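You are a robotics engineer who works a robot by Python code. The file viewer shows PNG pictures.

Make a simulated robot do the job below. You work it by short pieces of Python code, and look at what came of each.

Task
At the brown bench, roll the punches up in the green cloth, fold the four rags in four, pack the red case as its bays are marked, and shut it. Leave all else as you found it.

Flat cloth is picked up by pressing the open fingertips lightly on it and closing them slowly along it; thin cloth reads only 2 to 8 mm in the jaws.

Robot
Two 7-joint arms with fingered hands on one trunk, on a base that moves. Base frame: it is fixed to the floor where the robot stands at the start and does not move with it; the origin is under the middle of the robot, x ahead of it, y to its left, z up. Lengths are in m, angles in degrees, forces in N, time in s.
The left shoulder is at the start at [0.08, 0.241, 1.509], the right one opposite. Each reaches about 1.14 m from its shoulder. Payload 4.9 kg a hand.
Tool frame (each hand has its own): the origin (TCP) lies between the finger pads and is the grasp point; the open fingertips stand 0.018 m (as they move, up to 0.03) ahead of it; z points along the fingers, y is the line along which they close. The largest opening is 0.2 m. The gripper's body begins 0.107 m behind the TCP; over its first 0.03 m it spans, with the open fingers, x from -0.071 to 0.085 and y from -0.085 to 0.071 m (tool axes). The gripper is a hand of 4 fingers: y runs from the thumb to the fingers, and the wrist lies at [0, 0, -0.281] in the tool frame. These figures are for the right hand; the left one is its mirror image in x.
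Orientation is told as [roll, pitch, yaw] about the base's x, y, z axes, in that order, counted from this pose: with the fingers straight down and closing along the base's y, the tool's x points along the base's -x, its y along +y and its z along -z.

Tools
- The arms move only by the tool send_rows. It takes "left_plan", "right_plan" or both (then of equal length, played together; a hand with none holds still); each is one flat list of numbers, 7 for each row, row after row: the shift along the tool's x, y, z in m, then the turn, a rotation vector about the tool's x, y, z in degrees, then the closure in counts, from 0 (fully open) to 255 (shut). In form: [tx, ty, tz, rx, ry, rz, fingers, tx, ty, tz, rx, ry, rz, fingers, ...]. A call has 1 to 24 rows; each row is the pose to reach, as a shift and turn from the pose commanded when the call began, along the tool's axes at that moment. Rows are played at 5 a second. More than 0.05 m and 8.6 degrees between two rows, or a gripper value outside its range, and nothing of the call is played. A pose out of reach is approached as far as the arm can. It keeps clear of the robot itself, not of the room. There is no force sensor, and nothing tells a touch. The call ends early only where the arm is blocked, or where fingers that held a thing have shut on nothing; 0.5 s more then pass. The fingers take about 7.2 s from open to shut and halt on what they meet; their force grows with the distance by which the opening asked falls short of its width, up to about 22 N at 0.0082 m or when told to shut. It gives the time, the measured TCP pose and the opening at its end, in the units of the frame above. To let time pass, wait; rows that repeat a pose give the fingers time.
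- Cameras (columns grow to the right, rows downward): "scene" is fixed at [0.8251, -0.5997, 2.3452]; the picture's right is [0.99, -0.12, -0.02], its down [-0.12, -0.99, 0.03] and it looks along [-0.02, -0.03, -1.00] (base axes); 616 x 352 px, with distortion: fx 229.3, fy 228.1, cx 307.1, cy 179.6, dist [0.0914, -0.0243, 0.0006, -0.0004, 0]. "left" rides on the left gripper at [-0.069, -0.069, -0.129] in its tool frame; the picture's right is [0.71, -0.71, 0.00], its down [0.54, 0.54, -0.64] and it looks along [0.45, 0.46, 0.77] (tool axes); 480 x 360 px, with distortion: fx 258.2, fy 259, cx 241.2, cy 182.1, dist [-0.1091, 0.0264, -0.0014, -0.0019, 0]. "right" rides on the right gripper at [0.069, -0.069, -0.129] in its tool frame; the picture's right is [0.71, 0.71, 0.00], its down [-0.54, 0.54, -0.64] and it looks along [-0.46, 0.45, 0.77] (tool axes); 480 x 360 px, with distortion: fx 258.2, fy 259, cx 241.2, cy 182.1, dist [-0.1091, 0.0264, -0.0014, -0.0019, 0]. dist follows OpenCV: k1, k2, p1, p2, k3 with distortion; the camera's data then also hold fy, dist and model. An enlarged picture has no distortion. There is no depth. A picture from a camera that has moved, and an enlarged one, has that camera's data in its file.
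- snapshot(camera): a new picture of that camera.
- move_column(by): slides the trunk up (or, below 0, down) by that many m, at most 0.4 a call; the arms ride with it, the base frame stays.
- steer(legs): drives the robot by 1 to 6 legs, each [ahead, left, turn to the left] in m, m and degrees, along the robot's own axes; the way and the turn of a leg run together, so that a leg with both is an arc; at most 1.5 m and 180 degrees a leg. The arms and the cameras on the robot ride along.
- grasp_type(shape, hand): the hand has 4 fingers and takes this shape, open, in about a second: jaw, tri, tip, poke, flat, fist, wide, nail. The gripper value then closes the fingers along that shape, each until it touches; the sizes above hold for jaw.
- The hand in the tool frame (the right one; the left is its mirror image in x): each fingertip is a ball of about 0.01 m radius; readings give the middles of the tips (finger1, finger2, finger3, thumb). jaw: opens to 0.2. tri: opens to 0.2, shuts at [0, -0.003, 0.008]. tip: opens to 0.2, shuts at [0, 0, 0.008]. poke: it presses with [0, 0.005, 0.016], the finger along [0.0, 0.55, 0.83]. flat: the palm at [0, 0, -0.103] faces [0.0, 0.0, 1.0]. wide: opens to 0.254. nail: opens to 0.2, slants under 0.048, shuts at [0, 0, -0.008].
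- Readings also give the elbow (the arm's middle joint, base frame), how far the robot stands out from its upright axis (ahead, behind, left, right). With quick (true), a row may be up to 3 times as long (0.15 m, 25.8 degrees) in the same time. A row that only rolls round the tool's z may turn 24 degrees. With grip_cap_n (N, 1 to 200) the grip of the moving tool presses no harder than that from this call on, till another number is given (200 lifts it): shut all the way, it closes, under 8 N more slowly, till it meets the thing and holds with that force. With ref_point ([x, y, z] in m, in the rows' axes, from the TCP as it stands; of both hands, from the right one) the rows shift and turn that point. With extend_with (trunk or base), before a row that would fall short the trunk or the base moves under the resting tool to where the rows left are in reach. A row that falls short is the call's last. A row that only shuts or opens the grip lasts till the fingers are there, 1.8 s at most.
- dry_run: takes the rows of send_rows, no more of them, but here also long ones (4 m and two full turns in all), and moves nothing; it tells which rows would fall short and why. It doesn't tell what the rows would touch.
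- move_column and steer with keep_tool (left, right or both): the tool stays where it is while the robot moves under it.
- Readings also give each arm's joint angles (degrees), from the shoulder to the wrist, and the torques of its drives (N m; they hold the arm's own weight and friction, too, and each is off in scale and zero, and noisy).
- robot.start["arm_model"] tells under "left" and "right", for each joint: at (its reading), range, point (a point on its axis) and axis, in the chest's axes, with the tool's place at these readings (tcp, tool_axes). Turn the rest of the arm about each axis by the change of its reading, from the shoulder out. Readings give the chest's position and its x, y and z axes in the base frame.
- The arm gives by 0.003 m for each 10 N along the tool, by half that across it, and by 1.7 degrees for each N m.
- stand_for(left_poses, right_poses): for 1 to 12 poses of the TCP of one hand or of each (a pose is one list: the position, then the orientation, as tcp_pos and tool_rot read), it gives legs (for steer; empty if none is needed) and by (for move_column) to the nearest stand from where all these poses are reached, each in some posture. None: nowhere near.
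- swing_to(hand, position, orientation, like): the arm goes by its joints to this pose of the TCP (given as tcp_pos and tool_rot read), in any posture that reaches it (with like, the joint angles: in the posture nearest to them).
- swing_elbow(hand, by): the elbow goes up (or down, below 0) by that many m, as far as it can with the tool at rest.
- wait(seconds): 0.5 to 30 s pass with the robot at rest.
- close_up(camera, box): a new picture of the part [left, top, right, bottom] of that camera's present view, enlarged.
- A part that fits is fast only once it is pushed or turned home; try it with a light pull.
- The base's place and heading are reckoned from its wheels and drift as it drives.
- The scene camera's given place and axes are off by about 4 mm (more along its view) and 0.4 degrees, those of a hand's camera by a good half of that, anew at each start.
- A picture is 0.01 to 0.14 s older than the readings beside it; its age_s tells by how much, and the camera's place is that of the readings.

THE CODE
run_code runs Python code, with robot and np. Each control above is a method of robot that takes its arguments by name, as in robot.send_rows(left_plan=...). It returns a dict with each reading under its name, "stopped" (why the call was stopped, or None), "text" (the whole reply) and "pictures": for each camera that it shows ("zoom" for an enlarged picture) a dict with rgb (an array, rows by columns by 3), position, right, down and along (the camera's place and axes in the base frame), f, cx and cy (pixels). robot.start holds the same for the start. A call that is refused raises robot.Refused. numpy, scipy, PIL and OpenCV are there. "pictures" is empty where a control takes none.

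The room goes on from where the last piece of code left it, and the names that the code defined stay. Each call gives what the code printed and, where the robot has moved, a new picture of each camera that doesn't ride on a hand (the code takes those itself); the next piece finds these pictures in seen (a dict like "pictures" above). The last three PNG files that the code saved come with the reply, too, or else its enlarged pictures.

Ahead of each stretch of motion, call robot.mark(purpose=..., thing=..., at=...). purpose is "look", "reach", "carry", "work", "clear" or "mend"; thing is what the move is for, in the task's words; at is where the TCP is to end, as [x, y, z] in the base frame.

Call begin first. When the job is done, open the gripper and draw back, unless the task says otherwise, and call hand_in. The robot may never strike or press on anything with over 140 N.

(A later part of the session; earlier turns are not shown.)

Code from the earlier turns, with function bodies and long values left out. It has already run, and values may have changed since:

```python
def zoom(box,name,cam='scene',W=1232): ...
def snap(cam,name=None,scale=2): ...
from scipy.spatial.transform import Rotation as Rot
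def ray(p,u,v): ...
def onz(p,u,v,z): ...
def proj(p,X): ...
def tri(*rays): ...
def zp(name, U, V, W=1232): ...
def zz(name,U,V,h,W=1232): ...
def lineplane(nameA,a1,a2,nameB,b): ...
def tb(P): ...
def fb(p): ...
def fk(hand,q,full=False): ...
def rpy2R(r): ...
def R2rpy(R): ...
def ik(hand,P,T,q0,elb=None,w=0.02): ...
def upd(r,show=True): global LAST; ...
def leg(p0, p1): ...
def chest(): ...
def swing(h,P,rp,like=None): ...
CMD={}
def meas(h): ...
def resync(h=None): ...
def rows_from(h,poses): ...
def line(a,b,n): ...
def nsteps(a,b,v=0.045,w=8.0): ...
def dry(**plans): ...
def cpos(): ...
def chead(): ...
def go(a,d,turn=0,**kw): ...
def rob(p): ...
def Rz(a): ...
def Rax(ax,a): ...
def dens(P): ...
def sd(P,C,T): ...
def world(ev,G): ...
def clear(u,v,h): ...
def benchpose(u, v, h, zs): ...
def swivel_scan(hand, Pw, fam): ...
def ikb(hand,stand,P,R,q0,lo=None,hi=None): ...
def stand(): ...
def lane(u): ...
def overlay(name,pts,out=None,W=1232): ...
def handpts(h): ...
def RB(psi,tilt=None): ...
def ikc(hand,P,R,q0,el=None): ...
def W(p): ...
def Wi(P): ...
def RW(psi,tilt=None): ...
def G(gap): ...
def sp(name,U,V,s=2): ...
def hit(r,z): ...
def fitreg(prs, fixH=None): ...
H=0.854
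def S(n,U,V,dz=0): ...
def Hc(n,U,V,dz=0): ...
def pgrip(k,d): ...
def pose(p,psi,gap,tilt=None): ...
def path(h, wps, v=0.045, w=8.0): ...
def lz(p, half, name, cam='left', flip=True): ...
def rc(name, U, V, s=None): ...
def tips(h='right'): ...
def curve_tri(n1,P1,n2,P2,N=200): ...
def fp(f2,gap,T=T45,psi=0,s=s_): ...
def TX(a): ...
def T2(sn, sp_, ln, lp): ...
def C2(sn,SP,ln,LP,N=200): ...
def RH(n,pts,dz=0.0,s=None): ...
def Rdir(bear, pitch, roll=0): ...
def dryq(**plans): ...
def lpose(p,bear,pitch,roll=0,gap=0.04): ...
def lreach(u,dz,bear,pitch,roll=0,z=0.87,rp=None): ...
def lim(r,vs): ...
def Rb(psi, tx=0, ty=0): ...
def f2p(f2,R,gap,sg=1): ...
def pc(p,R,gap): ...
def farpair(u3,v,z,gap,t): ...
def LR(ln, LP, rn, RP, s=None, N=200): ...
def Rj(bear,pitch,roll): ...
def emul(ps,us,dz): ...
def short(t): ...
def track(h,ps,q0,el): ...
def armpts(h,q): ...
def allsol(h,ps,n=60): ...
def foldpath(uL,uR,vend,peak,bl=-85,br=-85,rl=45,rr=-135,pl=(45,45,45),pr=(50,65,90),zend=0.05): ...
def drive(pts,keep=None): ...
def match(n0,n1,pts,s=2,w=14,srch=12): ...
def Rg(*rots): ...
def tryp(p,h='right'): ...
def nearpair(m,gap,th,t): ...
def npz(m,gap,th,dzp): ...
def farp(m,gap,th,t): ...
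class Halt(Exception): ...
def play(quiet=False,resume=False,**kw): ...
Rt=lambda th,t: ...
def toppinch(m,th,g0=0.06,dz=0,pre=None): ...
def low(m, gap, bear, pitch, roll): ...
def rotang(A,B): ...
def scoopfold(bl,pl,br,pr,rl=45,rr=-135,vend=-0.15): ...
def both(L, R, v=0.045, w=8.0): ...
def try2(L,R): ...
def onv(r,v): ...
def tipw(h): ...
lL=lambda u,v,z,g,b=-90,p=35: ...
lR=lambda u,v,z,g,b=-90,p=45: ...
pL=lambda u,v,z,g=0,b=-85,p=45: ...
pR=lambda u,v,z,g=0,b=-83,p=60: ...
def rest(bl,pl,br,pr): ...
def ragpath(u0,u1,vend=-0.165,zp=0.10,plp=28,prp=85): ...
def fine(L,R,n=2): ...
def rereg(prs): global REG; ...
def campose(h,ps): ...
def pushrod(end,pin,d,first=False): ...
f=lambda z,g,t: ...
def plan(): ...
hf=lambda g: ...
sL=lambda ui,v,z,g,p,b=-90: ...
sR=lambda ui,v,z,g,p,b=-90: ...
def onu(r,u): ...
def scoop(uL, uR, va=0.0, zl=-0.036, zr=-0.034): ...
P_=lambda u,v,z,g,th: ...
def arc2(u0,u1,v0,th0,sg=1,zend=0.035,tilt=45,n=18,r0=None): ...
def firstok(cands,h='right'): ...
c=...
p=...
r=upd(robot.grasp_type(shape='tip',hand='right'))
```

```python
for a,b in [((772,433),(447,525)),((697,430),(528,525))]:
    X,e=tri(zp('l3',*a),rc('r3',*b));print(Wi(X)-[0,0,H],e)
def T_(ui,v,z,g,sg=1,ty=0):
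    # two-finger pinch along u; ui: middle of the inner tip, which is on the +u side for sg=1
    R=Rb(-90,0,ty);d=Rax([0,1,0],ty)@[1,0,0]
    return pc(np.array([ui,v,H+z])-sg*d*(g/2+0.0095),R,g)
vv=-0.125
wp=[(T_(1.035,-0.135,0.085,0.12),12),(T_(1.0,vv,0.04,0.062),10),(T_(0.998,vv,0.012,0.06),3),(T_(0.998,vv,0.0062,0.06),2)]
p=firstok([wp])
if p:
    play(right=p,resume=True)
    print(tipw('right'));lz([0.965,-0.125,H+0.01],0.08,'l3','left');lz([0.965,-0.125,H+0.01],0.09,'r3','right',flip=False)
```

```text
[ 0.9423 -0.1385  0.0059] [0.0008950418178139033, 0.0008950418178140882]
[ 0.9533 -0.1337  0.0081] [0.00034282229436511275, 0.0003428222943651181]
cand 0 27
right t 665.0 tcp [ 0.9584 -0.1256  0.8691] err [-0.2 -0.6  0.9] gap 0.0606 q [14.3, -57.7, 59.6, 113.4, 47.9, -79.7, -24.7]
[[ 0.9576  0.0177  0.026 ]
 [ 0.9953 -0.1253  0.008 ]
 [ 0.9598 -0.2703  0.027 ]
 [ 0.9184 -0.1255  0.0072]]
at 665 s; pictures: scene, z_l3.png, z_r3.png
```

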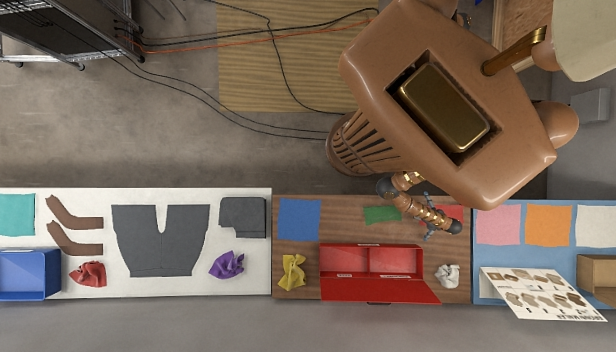

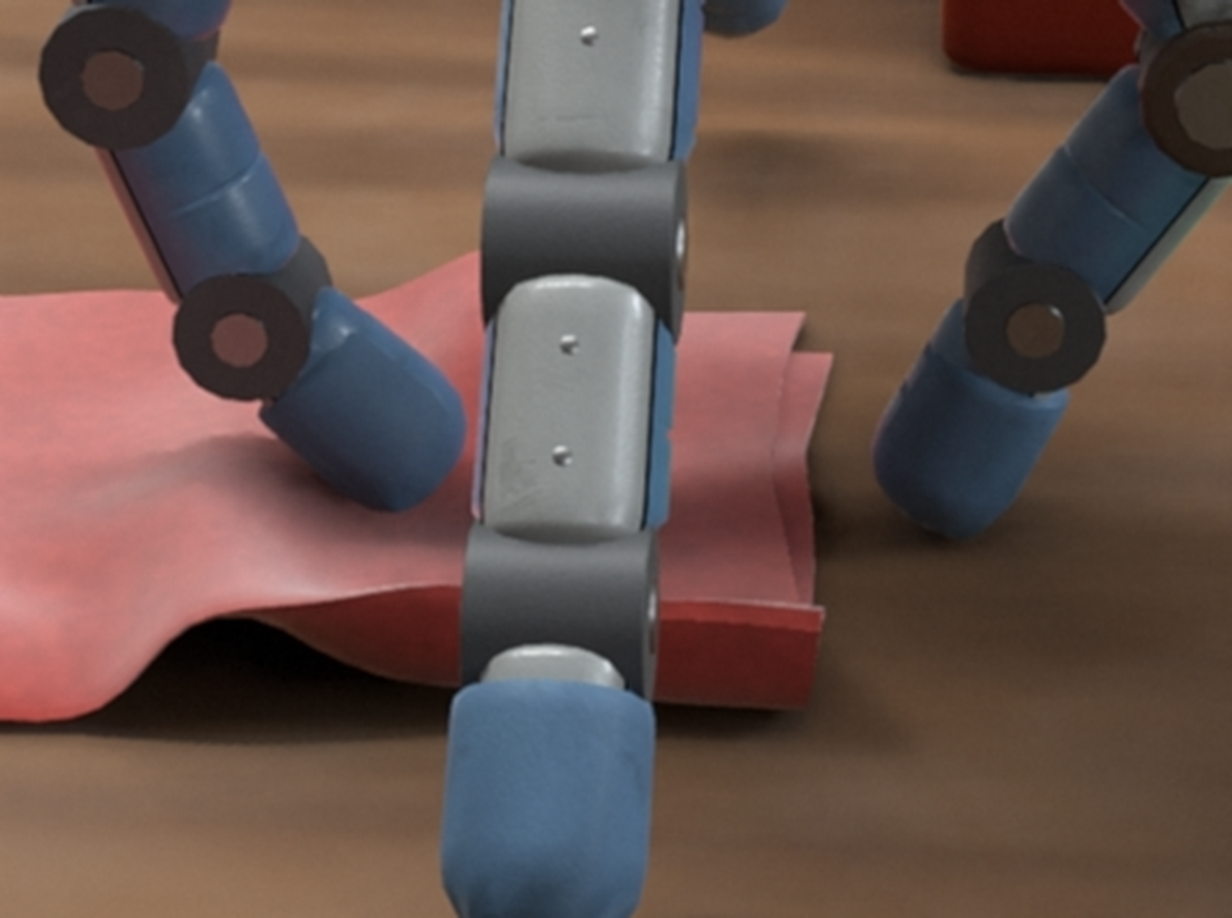

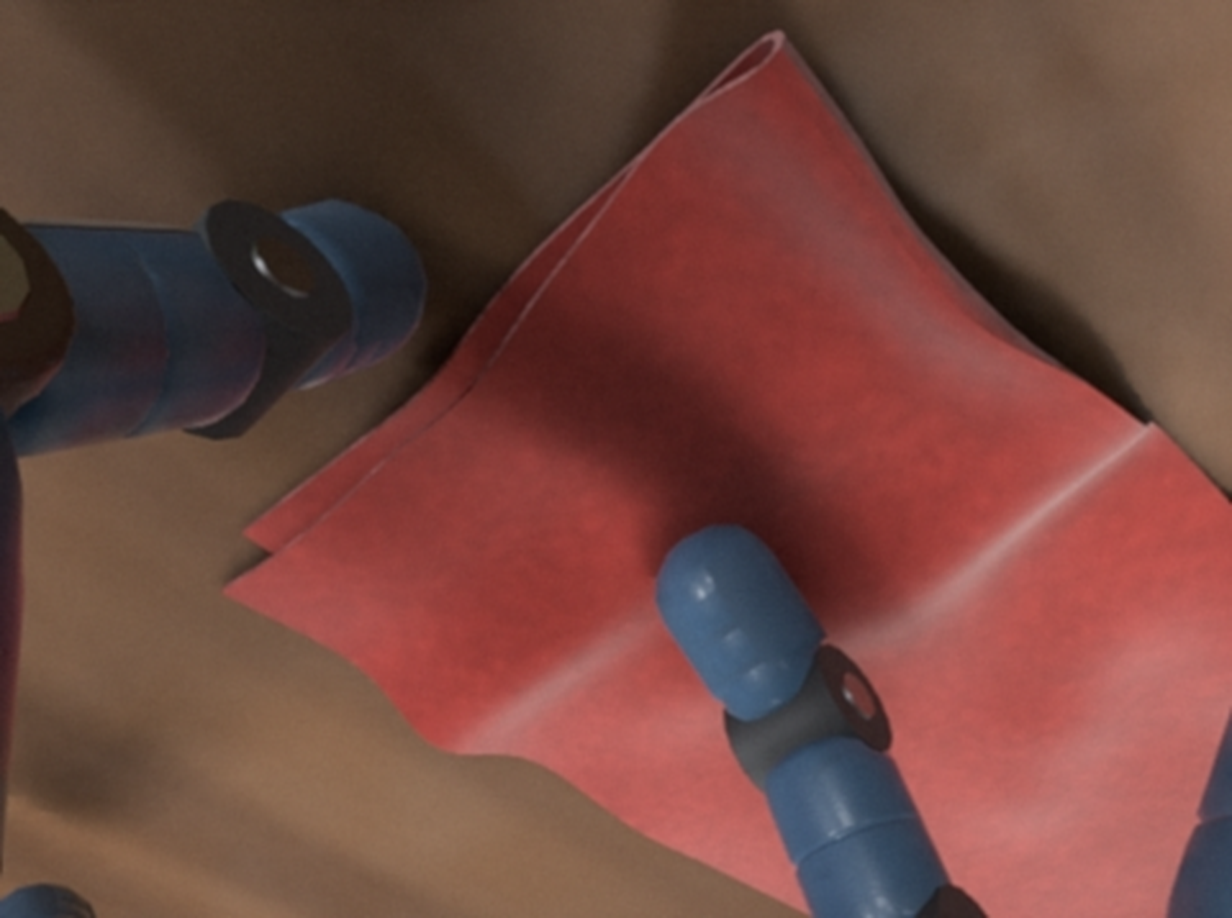

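```python
p=firstok([[(T_(0.998,vv,0.0062,0.025),9)]])
if p:
    play(right=p,resume=True)
    print(tipw('right'));lz([0.975,-0.125,H+0.01],0.08,'l3','left');lz([0.975,-0.125,H+0.01],0.09,'r3','right',flip=False)
```

```text
cand 0 9
right t 667.3 tcp [ 0.9756 -0.1259  0.868 ] err [-0.5 -0.9 -0.2] gap 0.0258 q [14.4, -53.5, 61.7, 113.0, 45.5, -83.3, -26.0]
[[ 0.9754  0.0112  0.0214]
 [ 0.9848 -0.1259  0.0135]
 [ 0.9761 -0.2645  0.02  ]
 [ 0.9629 -0.1261  0.0113]]
at 668 s; pictures: scene, z_l3.png, z_r3.png
```

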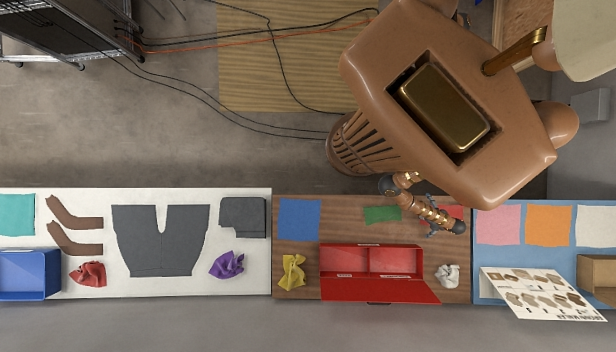

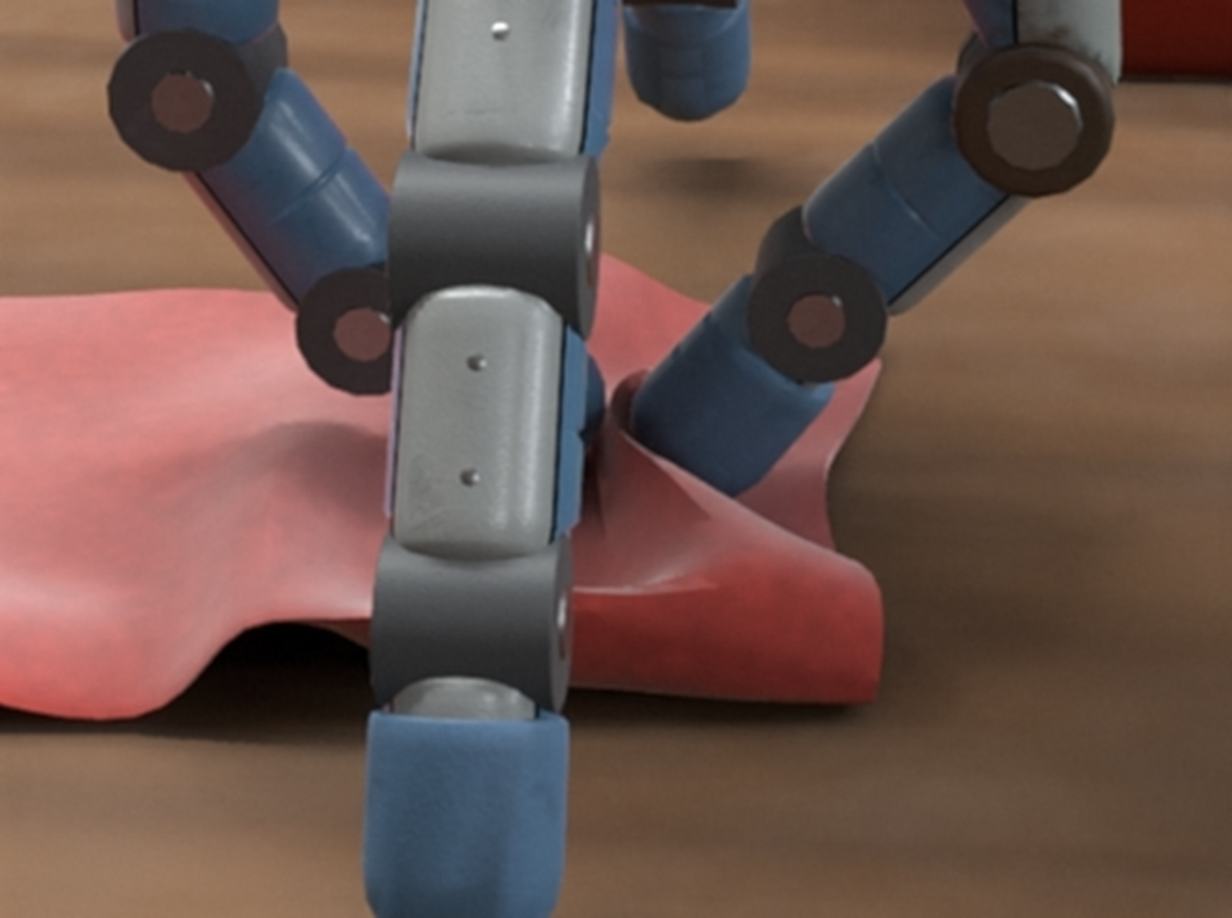

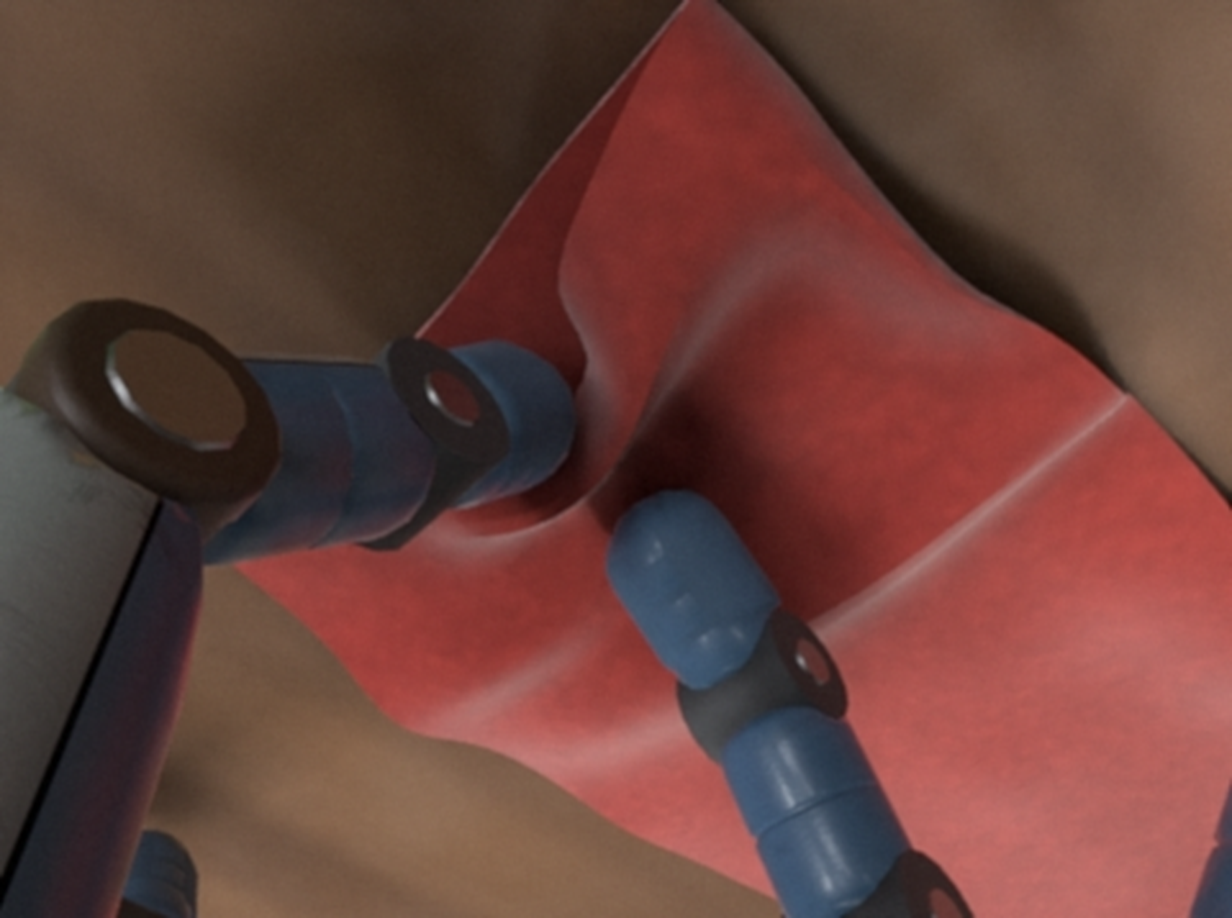

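```python
c=[[(T_(1.003,vv,0.012,0.042),4),(T_(1.01,vv,0.04,0.06),3),(pc([1.03,-0.125,H+0.085],Rt(0,0),0.1),8)]]
p=firstok(c)
if p:
    robot.mark(purpose='mend',thing='red rag',at=[float(x) for x in W([1.07,-0.12,H+0.014])])
    play(right=p,resume=True)
    r=upd(robot.grasp_type(shape='jaw',hand='right'));CMD['right'][2]=0
    lz([1.06,-0.13,H+0.01],0.17,'l2','left');snap('right','r1')
```

```text
cand 0 15
right t 671.8 tcp [ 1.0307 -0.1251  0.9472] err [ 0.6 -0.2  0.2] gap 0.0999 q [8.1, -52.2, 70.8, 119.9, 48.3, -94.2, -65.3]
at 673 s; pictures: scene, z_l2.png, s_r1.png
```

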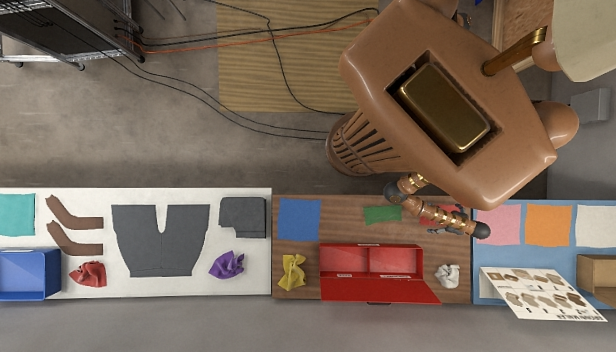

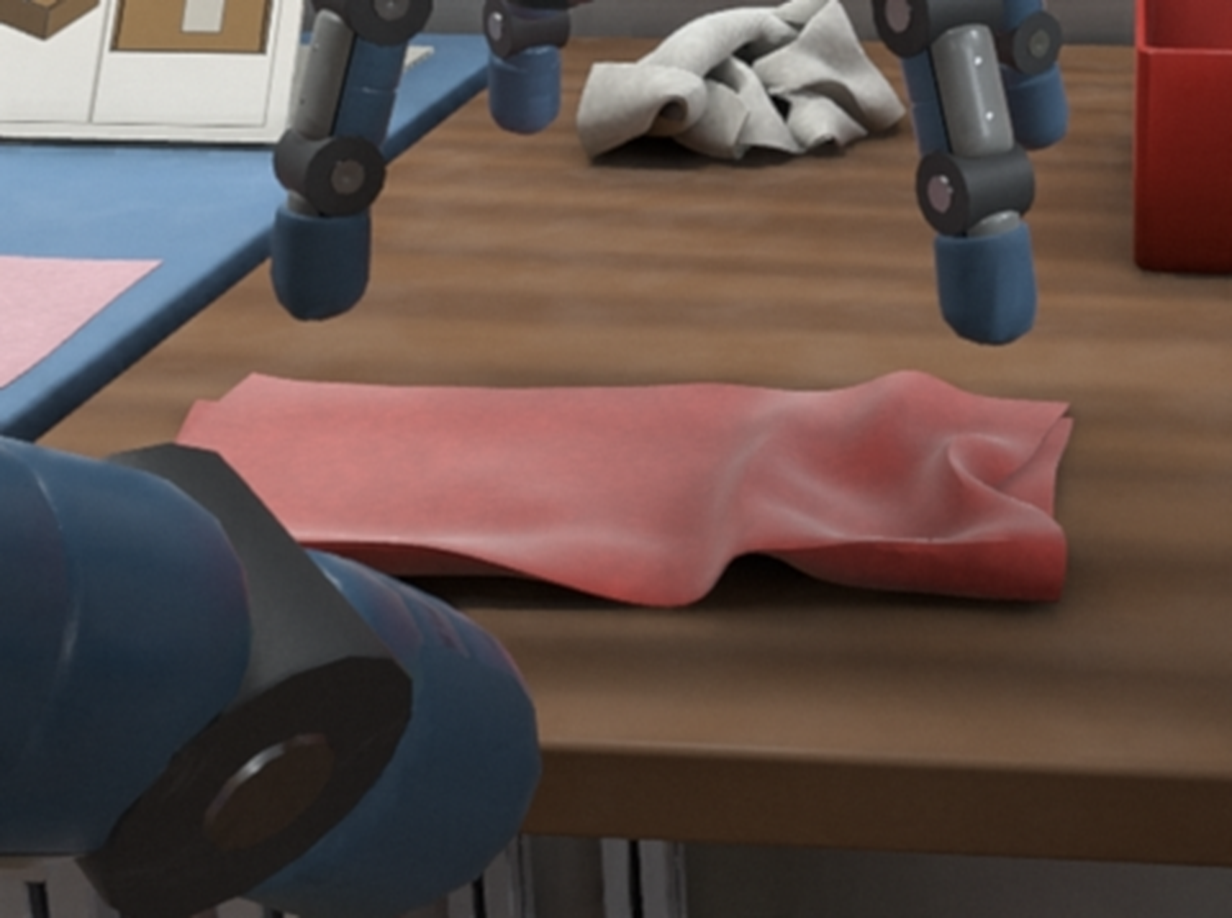

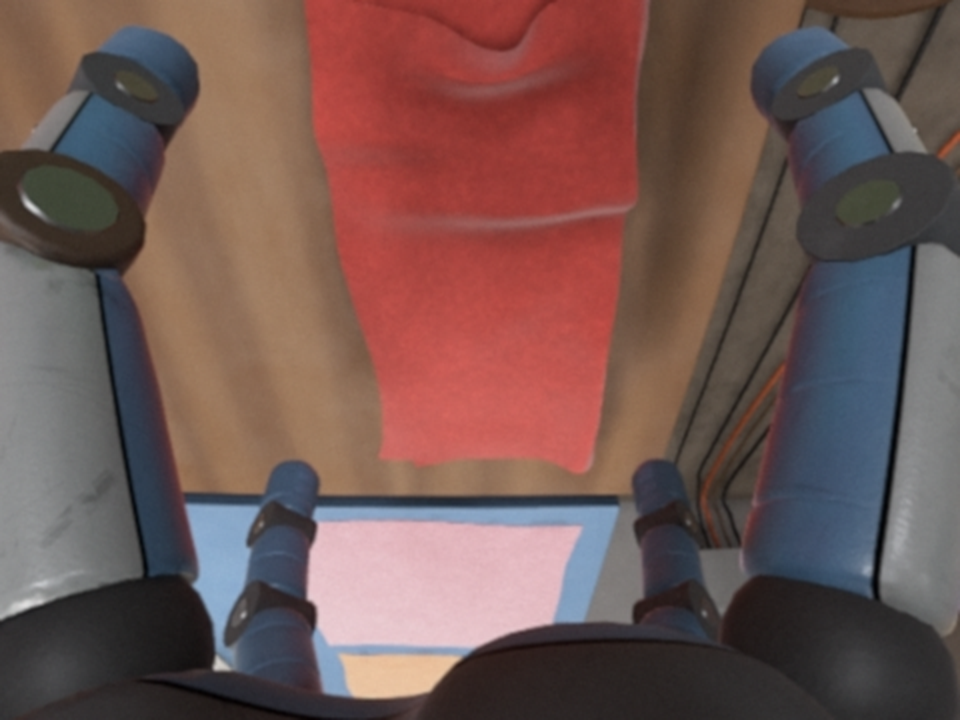

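```python
c=[[(P_(1.06,-0.121,0.05,0.13,0),12),(P_(1.072,-0.119,0.025,0.095,0),7),(P_(1.072,-0.119,0.012,0.095,0),2),(P_(1.072,-0.119,0.0062,0.095,0),2)]]
p=firstok(c)
if p:
    robot.mark(purpose='reach',thing='red rag',at=[float(x) for x in p[-1][0]])
    play(right=p,resume=True);print(tipw('right'))
    p=firstok([[(P_(1.072,-0.117,0.0062,0.095,15),5)]])
    robot.mark(purpose='work',thing='red rag',at=[float(x) for x in W([1.072,-0.10,H+0.014])])
    play(right=p,resume=True);print(tipw('right'))
    lz([1.06,-0.13,H+0.01],0.17,'l2','left');snap('right','r1');lz([1.08,-0.1,H],0.22,'a1','scene')
```

```text
cand 0 23
right t 677.7 tcp [ 1.0722 -0.1194  0.8707] err [ 0.1 -0.4  2.5] gap 0.0957 q [3.1, -47.4, 67.0, 110.8, 42.6, -88.2, -64.3]
[[ 1.0315 -0.0792  0.0085]
 [ 1.113  -0.0784  0.008 ]
 [ 1.1123 -0.1588  0.0093]
 [ 1.0319 -0.1598  0.0086]]
cand 0 5
right t 679.0 tcp [ 1.0729 -0.118   0.8706] err [ 0.8 -1.1  2.4] gap 0.0954 q [1.0, -51.1, 65.3, 110.9, 45.5, -85.1, -75.8]
[[ 1.023  -0.0898  0.0083]
 [ 1.1021 -0.068   0.0082]
 [ 1.1216 -0.146   0.0091]
 [ 1.0441 -0.1672  0.0082]]
at 679 s; pictures: scene, z_l2.png, s_r1.png, z_a1.png
```

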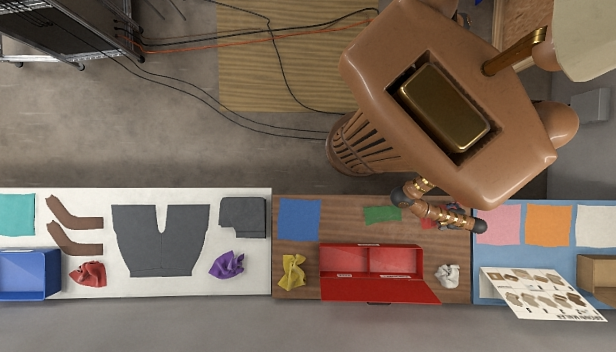

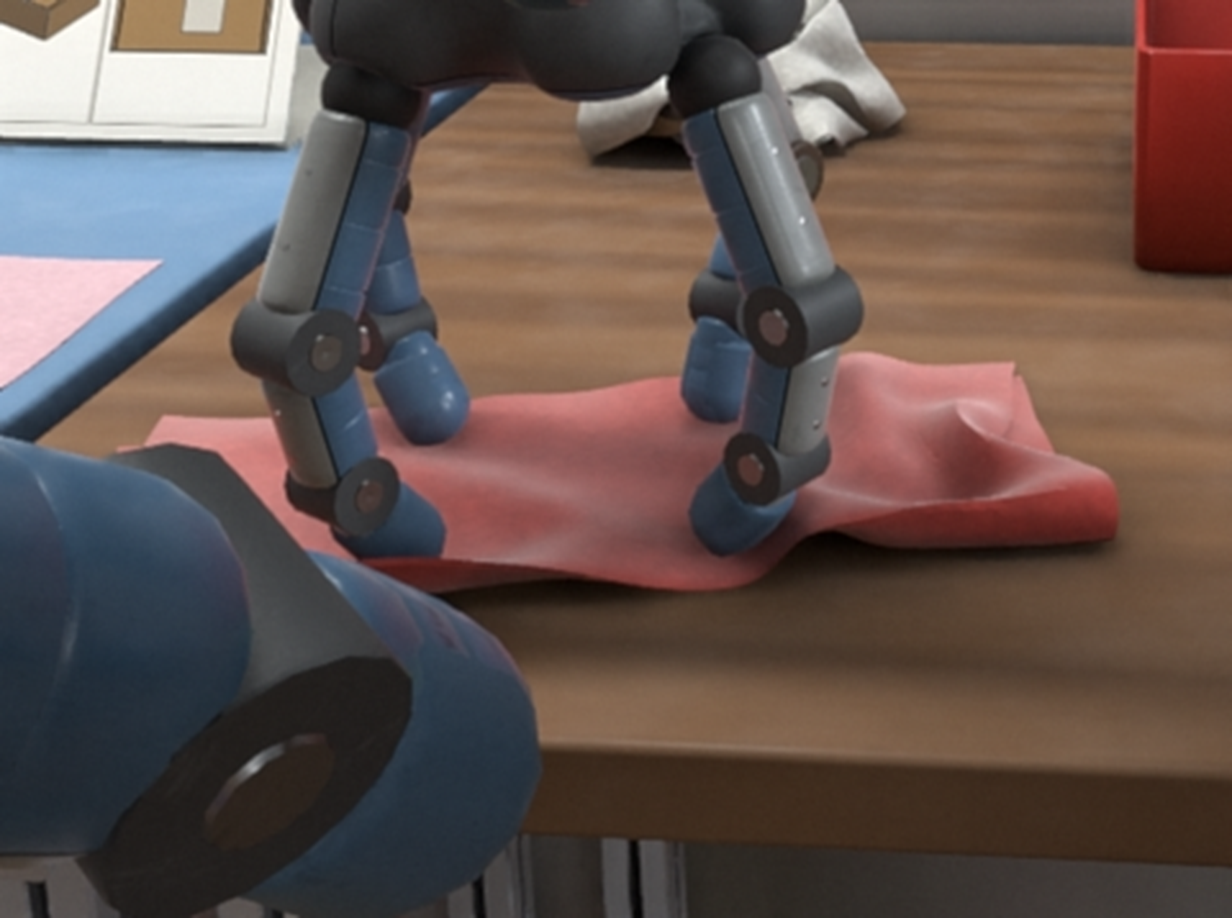

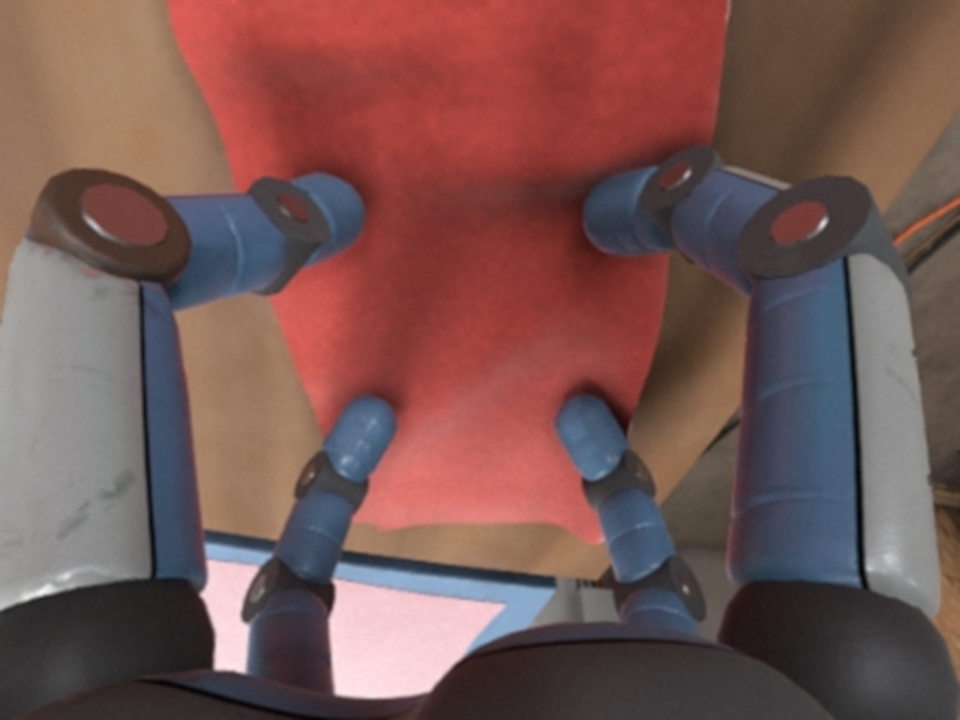

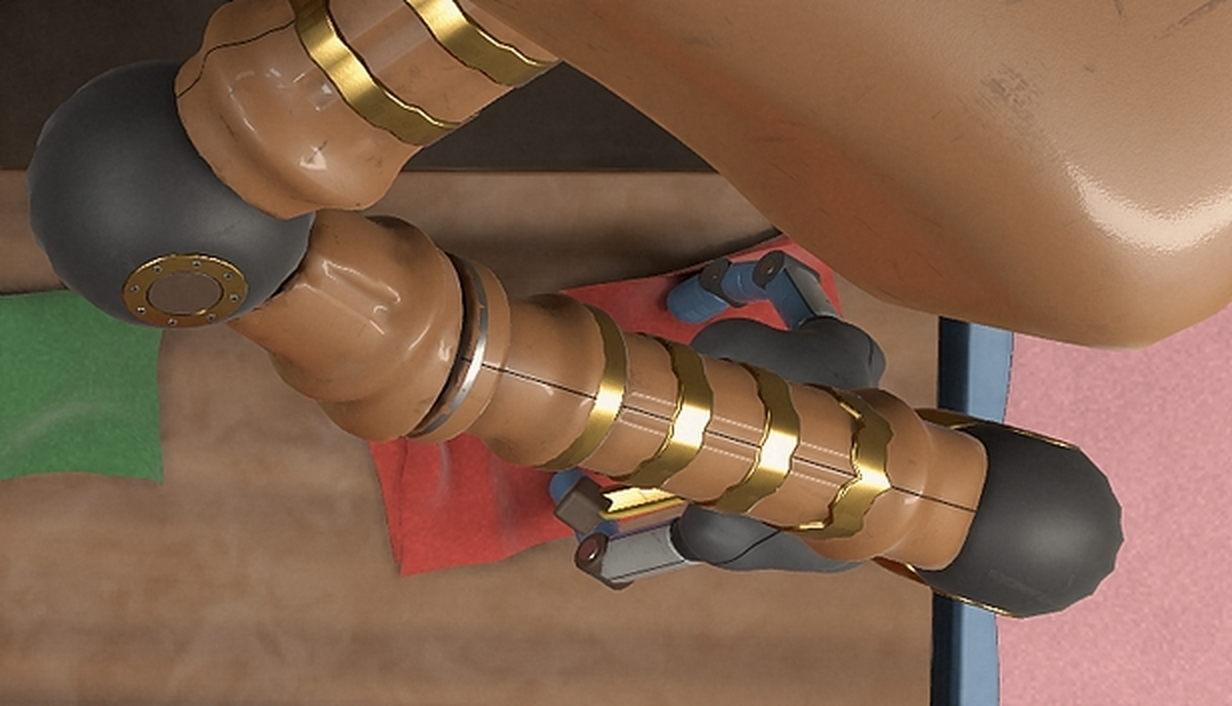

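```python
p=firstok([[(P_(1.076,-0.112,0.0062,0.095,55),8),(P_(1.082,-0.094,0.0062,0.095,92),8)]])
if p:
    play(right=p,resume=True);print(tipw('right'))
    lz([1.08,-0.08,H],0.17,'l2','left');snap('right','r1');lz([1.08,-0.1,H],0.22,'a1','scene')
```

```text
cand 0 16
right t 682.8 tcp [ 1.0816 -0.0954  0.8705] err [-0.5 -1.4  2.3] gap 0.096 q [-2.9, -56.7, 60.6, 113.3, 47.5, -80.4, -145.0]
[[ 1.0438 -0.1376  0.0084]
 [ 1.0398 -0.0558  0.0089]
 [ 1.1197 -0.0541  0.0091]
 [ 1.1234 -0.1344  0.0087]]
at 683 s; pictures: scene, z_l2.png, s_r1.png, z_a1.png
```

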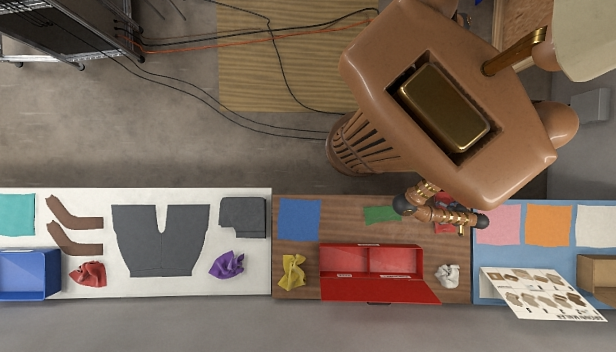

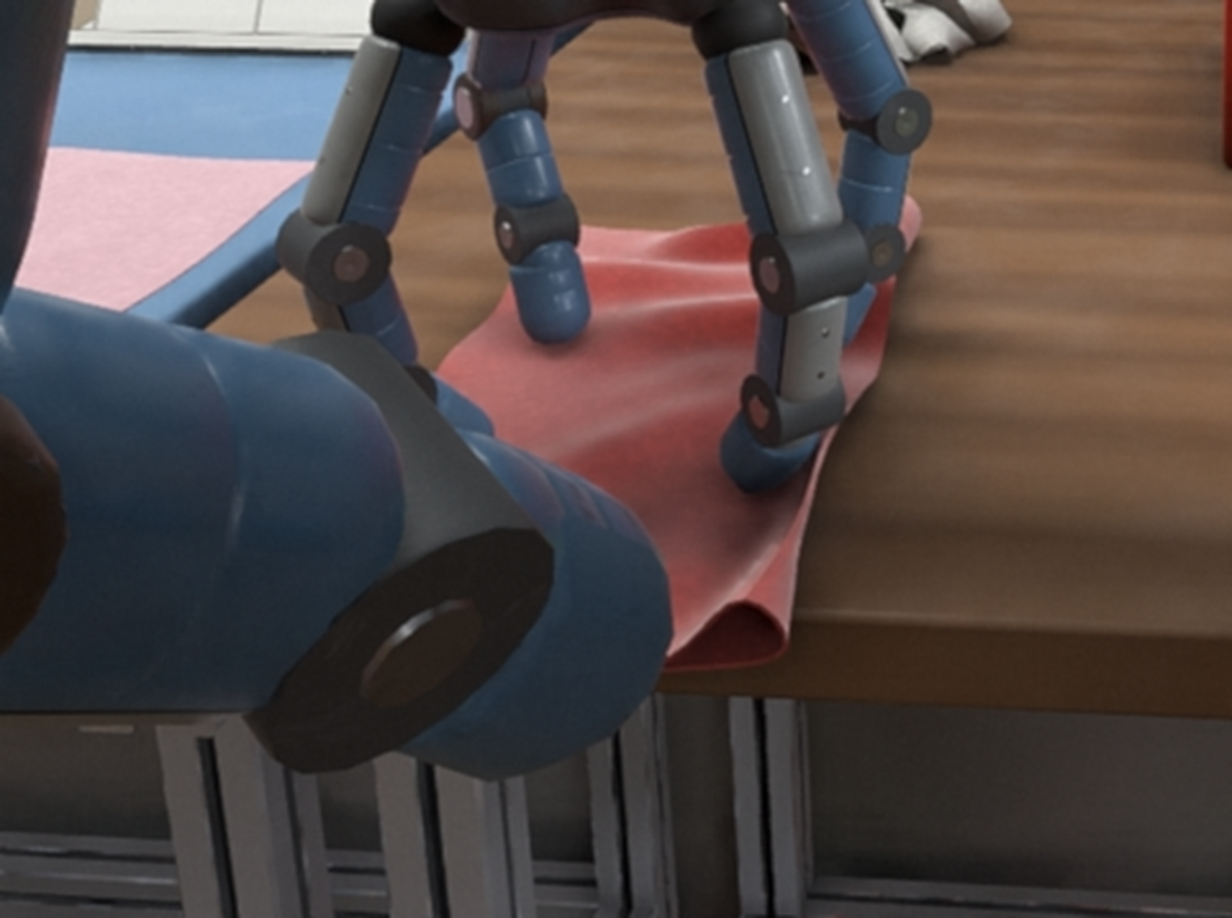

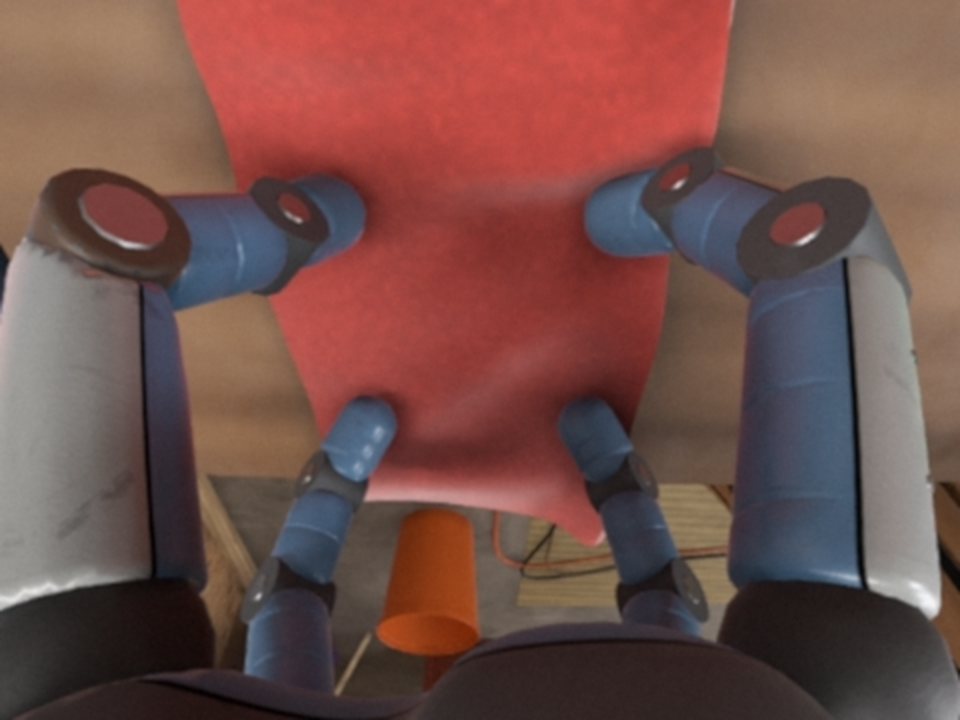

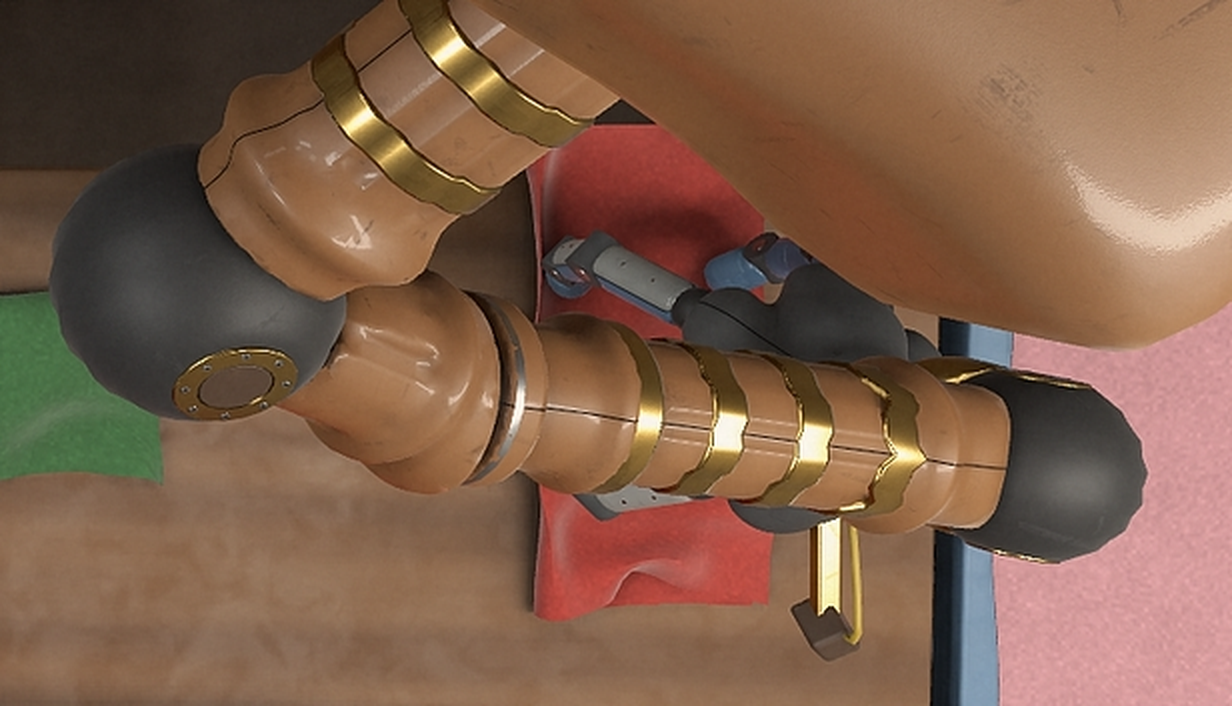

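```python
for p in [(538,618,0.01),(768,604),(610,606),(620,125,-0.01),(535,180,0.008),(768,530)]:print(p,S('a1',*p).round(4))
def lRr(u,v,z,g,p,roll=-135,b=-90):return low([u,v,H+z],g,b,p,roll)
def pRr(u,v,z,g,p,roll=-135,b=-90):return pc([u,v,H+z],Rj(b,p,roll),g)
def scoop1(u,roll,p=45,b=-90,g=0.095,zr=-0.034):
    f=lambda v,z,gg,pp:lRr(u,v,z,gg,pp,roll,b)
    return [(f(0.03,zr,g,p),2),(f(0.0108,zr,g,p),2),(f(0.0118,-0.022,g-0.005,p),2),(f(0.012,-0.002,0.063,p),5),(f(0.011,0.009,0.036,p),5),(f(0.007,0.0125,0,p+2),7)]
def fold1(u,vend,roll,p=47,b=-90,u1=None):
    u1=u if u1 is None else u1
    f=lambda s,v,z,pp:pRr(u+(u1-u)*s,v,z,0,pp,roll,b)
    m=(vend+0.0)/2
    return [(f(0,-0.003,0.04,p+8),2),(f(0.15,-0.028,0.078,p+22),3),(f(0.4,m+0.025,0.1,p+34),3),(f(0.65,m-0.03,0.098,88),3),(f(0.9,vend+0.022,0.068,94),3),(f(1,vend,0.034,97),3)]
for roll in (-135,-225,135,-45):
    print(roll,np.degrees(Rot.from_matrix(Rj(-90,90,roll).T@CMD['right'][1]).magnitude()).round())
for roll in (135,-135):
  for pp in (45,55):
    wp=[(P_(1.082,-0.094,0.04,0.095,92),3),pRr(1.086,-0.02,0.07,0.095,75,roll),pRr(1.086,0.055,0.04,0.095,pp+8,roll),lRr(1.086,0.058,-0.034,0.095,pp,roll)]+scoop1(1.086,roll,pp)+fold1(1.086,-0.19,roll,pp+2)
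    p=path('right',wp);print(roll,pp,len(p),tryp(p))
```

```text
(538, 618, 0.01) [ 1.0267 -0.2396  0.864 ]
(768, 604) [ 1.1543 -0.2339  0.854 ]
(610, 606) [ 1.0702 -0.2354  0.854 ]
(620, 125, -0.01) [1.0759 0.023  0.844 ]
(535, 180, 0.008) [ 1.0217 -0.005   0.862 ]
(768, 530) [ 1.1535 -0.1938  0.854 ]
-135 92.0
-225 2.0
135 2.0
-45 178.0
['right hand would fall short: row 4 (row 4: the arm would meet the other arm; short by 0.028 m and 8.0 degrees; another posture of the arm reaches the '] right hand would fall short: row 4 (row 4: the arm would meet the other arm; short by 0.028 m and 8.0 degrees; another posture of the arm reaches the last pose; with extend_with the robot looks for a place from which the rows are in reach)
135 45 50 False
135 55 49 True
['right hand would fall short: row 7 (row 7: the arm would meet the other arm; short by 0.03 m and 10.0 degrees; another posture of the arm reaches the '] right hand would fall short: row 7 (row 7: the arm would meet the other arm; short by 0.03 m and 10.0 degrees; another posture of the arm reaches the last pose; with extend_with the robot looks for a place from which the rows are in reach)
-135 45 60 False
['right hand would fall short: row 7 (row 7: the arm would meet the other arm; short by 0.027 m and 6.0 degrees; another posture of the arm reaches the '] right hand would fall short: row 7 (row 7: the arm would meet the other arm; short by 0.027 m and 6.0 degrees; another posture of the arm reaches the last pose; with extend_with the robot looks for a place from which the rows are in reach)
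-135 55 59 False
at 683 s; pictures: scene
```

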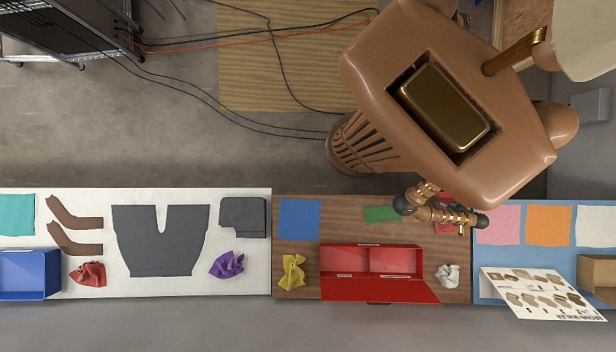

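```python
roll=135;pp=46;u=1.087
wp=[(P_(1.082,-0.094,0.04,0.095,92),3),pRr(u,-0.02,0.07,0.095,75,roll),pRr(u,0.05,0.04,0.095,pp+8,roll),(lRr(u,0.052,-0.034,0.095,pp,roll),3)]
Rp=path('right',wp)
for Lg in (pL(0.9,0.29,0.19,0.1,-75,55),pL(0.87,0.3,0.2,0.1,-75,58)):
    Lp=path('left',[(Lg,6)]);Lp=Lp+[Lp[-1]]*(len(Rp)-len(Lp))
    full=path('right',wp+scoop1(u,roll,pp)+fold1(u,-0.19,roll,pp+2))
    ok=try2(Lp+[Lp[-1]]*(len(full)-len(Lp)),full);print(ok)
    if ok:break
if ok:
    robot.mark(purpose='reach',thing='red rag',at=[float(x) for x in lRr(u,0.007,0.0125,0,pp,roll)[0]])
    play(left=Lp,right=Rp,resume=True);print(tipw('right'))
    lz([1.08,0.0,H],0.13,'l2','left');snap('right','r1')
```

```text
True
left t 686.0 tcp [0.8989 0.2946 1.0498] err [ 0.1  0.1 -0.8] gap 0.0993 q [6.0, 50.8, -114.6, 136.0, 36.9, -69.3, -29.2]
right t 686.0 tcp [1.0878 0.0286 0.8535] err [ 0.8 -0.  -0.3] gap 0.096 q [-5.9, -45.8, 24.2, 122.2, -21.3, -101.3, -106.6]
[[ 1.0464 -0.0064  0.0223]
 [ 1.0474  0.053  -0.0345]
 [ 1.1274  0.052  -0.0337]
 [ 1.1281 -0.0059  0.022 ]]
at 686 s; pictures: scene, z_l2.png, s_r1.png
```

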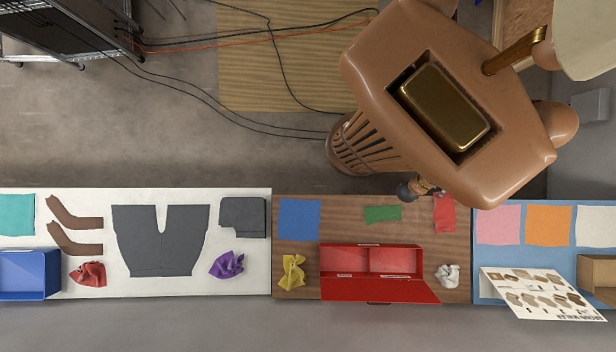

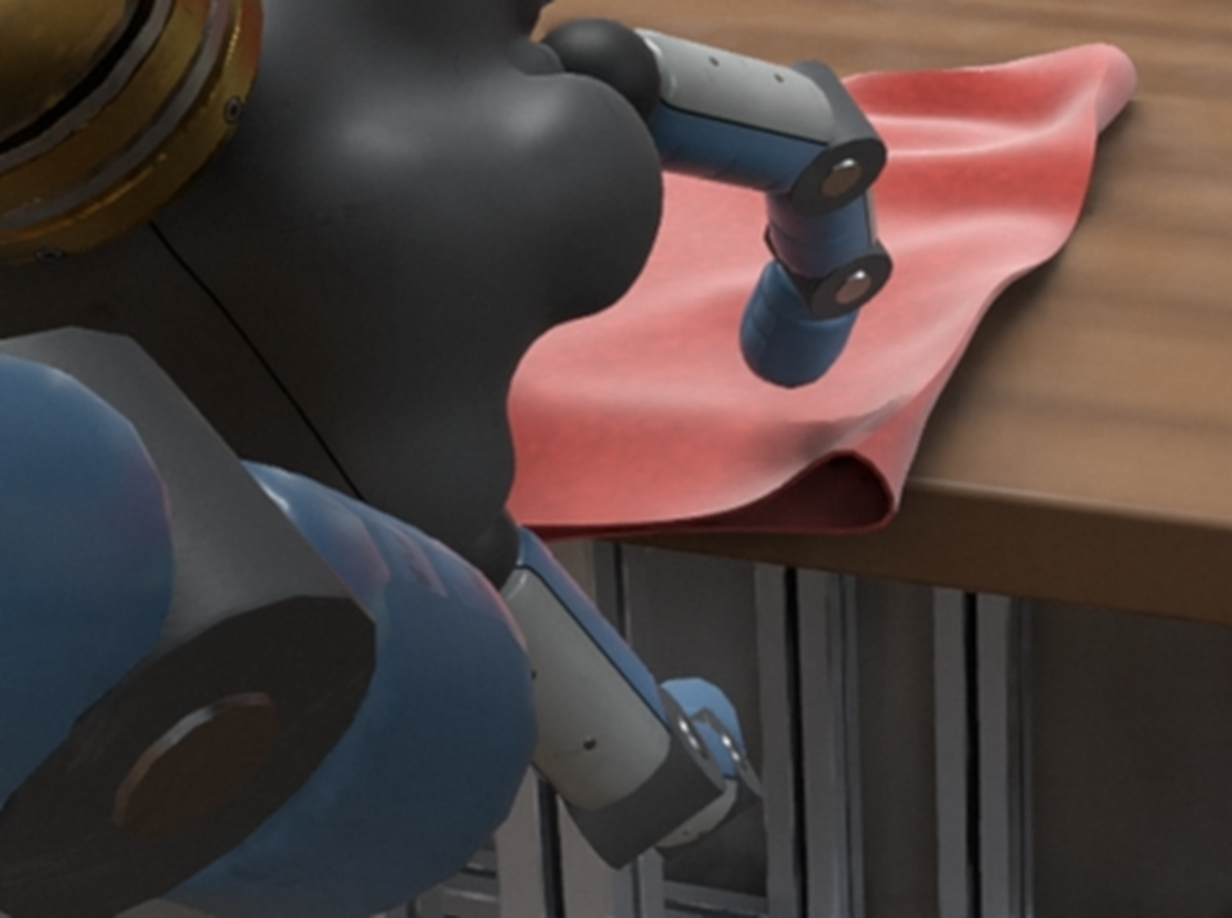

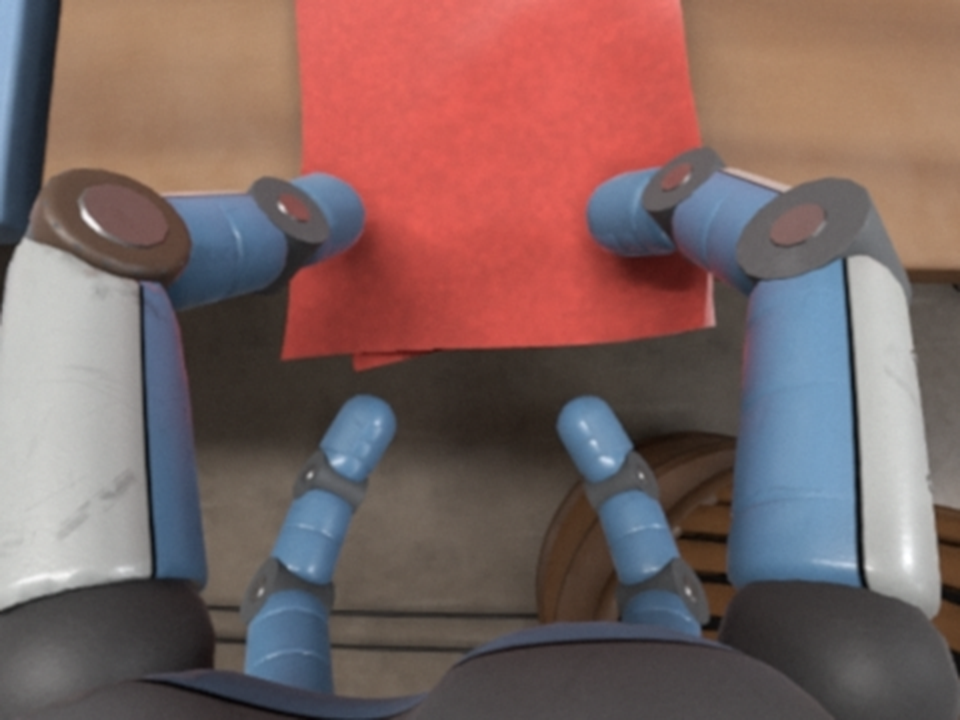

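```python
RH('r1',[(355,370,-0.013),(282,359,-0.012),(715,325,0.005),(520,348,-0.008),(900,272,0),(100,245,0)],s=2)
u=1.082
p=firstok([scoop1(u,roll,pp)])
if p:
    play(right=p,resume=True,grip_cap_n=12);print(tipw('right'))
    lz([1.08,0.0,H],0.13,'l2','left');snap('right','r1')
```

```text
(355, 370, -0.013) [1.129  0.0353]
(282, 359, -0.012) [1.154  0.0316]
(715, 325, 0.005) [1.0133 0.0226]
(520, 348, -0.008) [1.0734 0.0284]
(900, 272, 0) [0.9431 0.0032]
(100, 245, 0) [ 1.2146 -0.0059]
cand 0 23
right t 691.1 tcp [1.082  0.0068 0.8774] err [-0.  -0.6  0.5] gap 0.0 q [-5.2, -49.2, 27.5, 126.3, -16.9, -100.5, -109.2]
[[ 1.0746 -0.0099  0.0205]
 [ 1.0738  0.0049  0.0081]
 [ 1.0912  0.0085  0.0066]
 [ 1.0906 -0.0062  0.0212]]
at 692 s; pictures: scene, z_l2.png, s_r1.png
```

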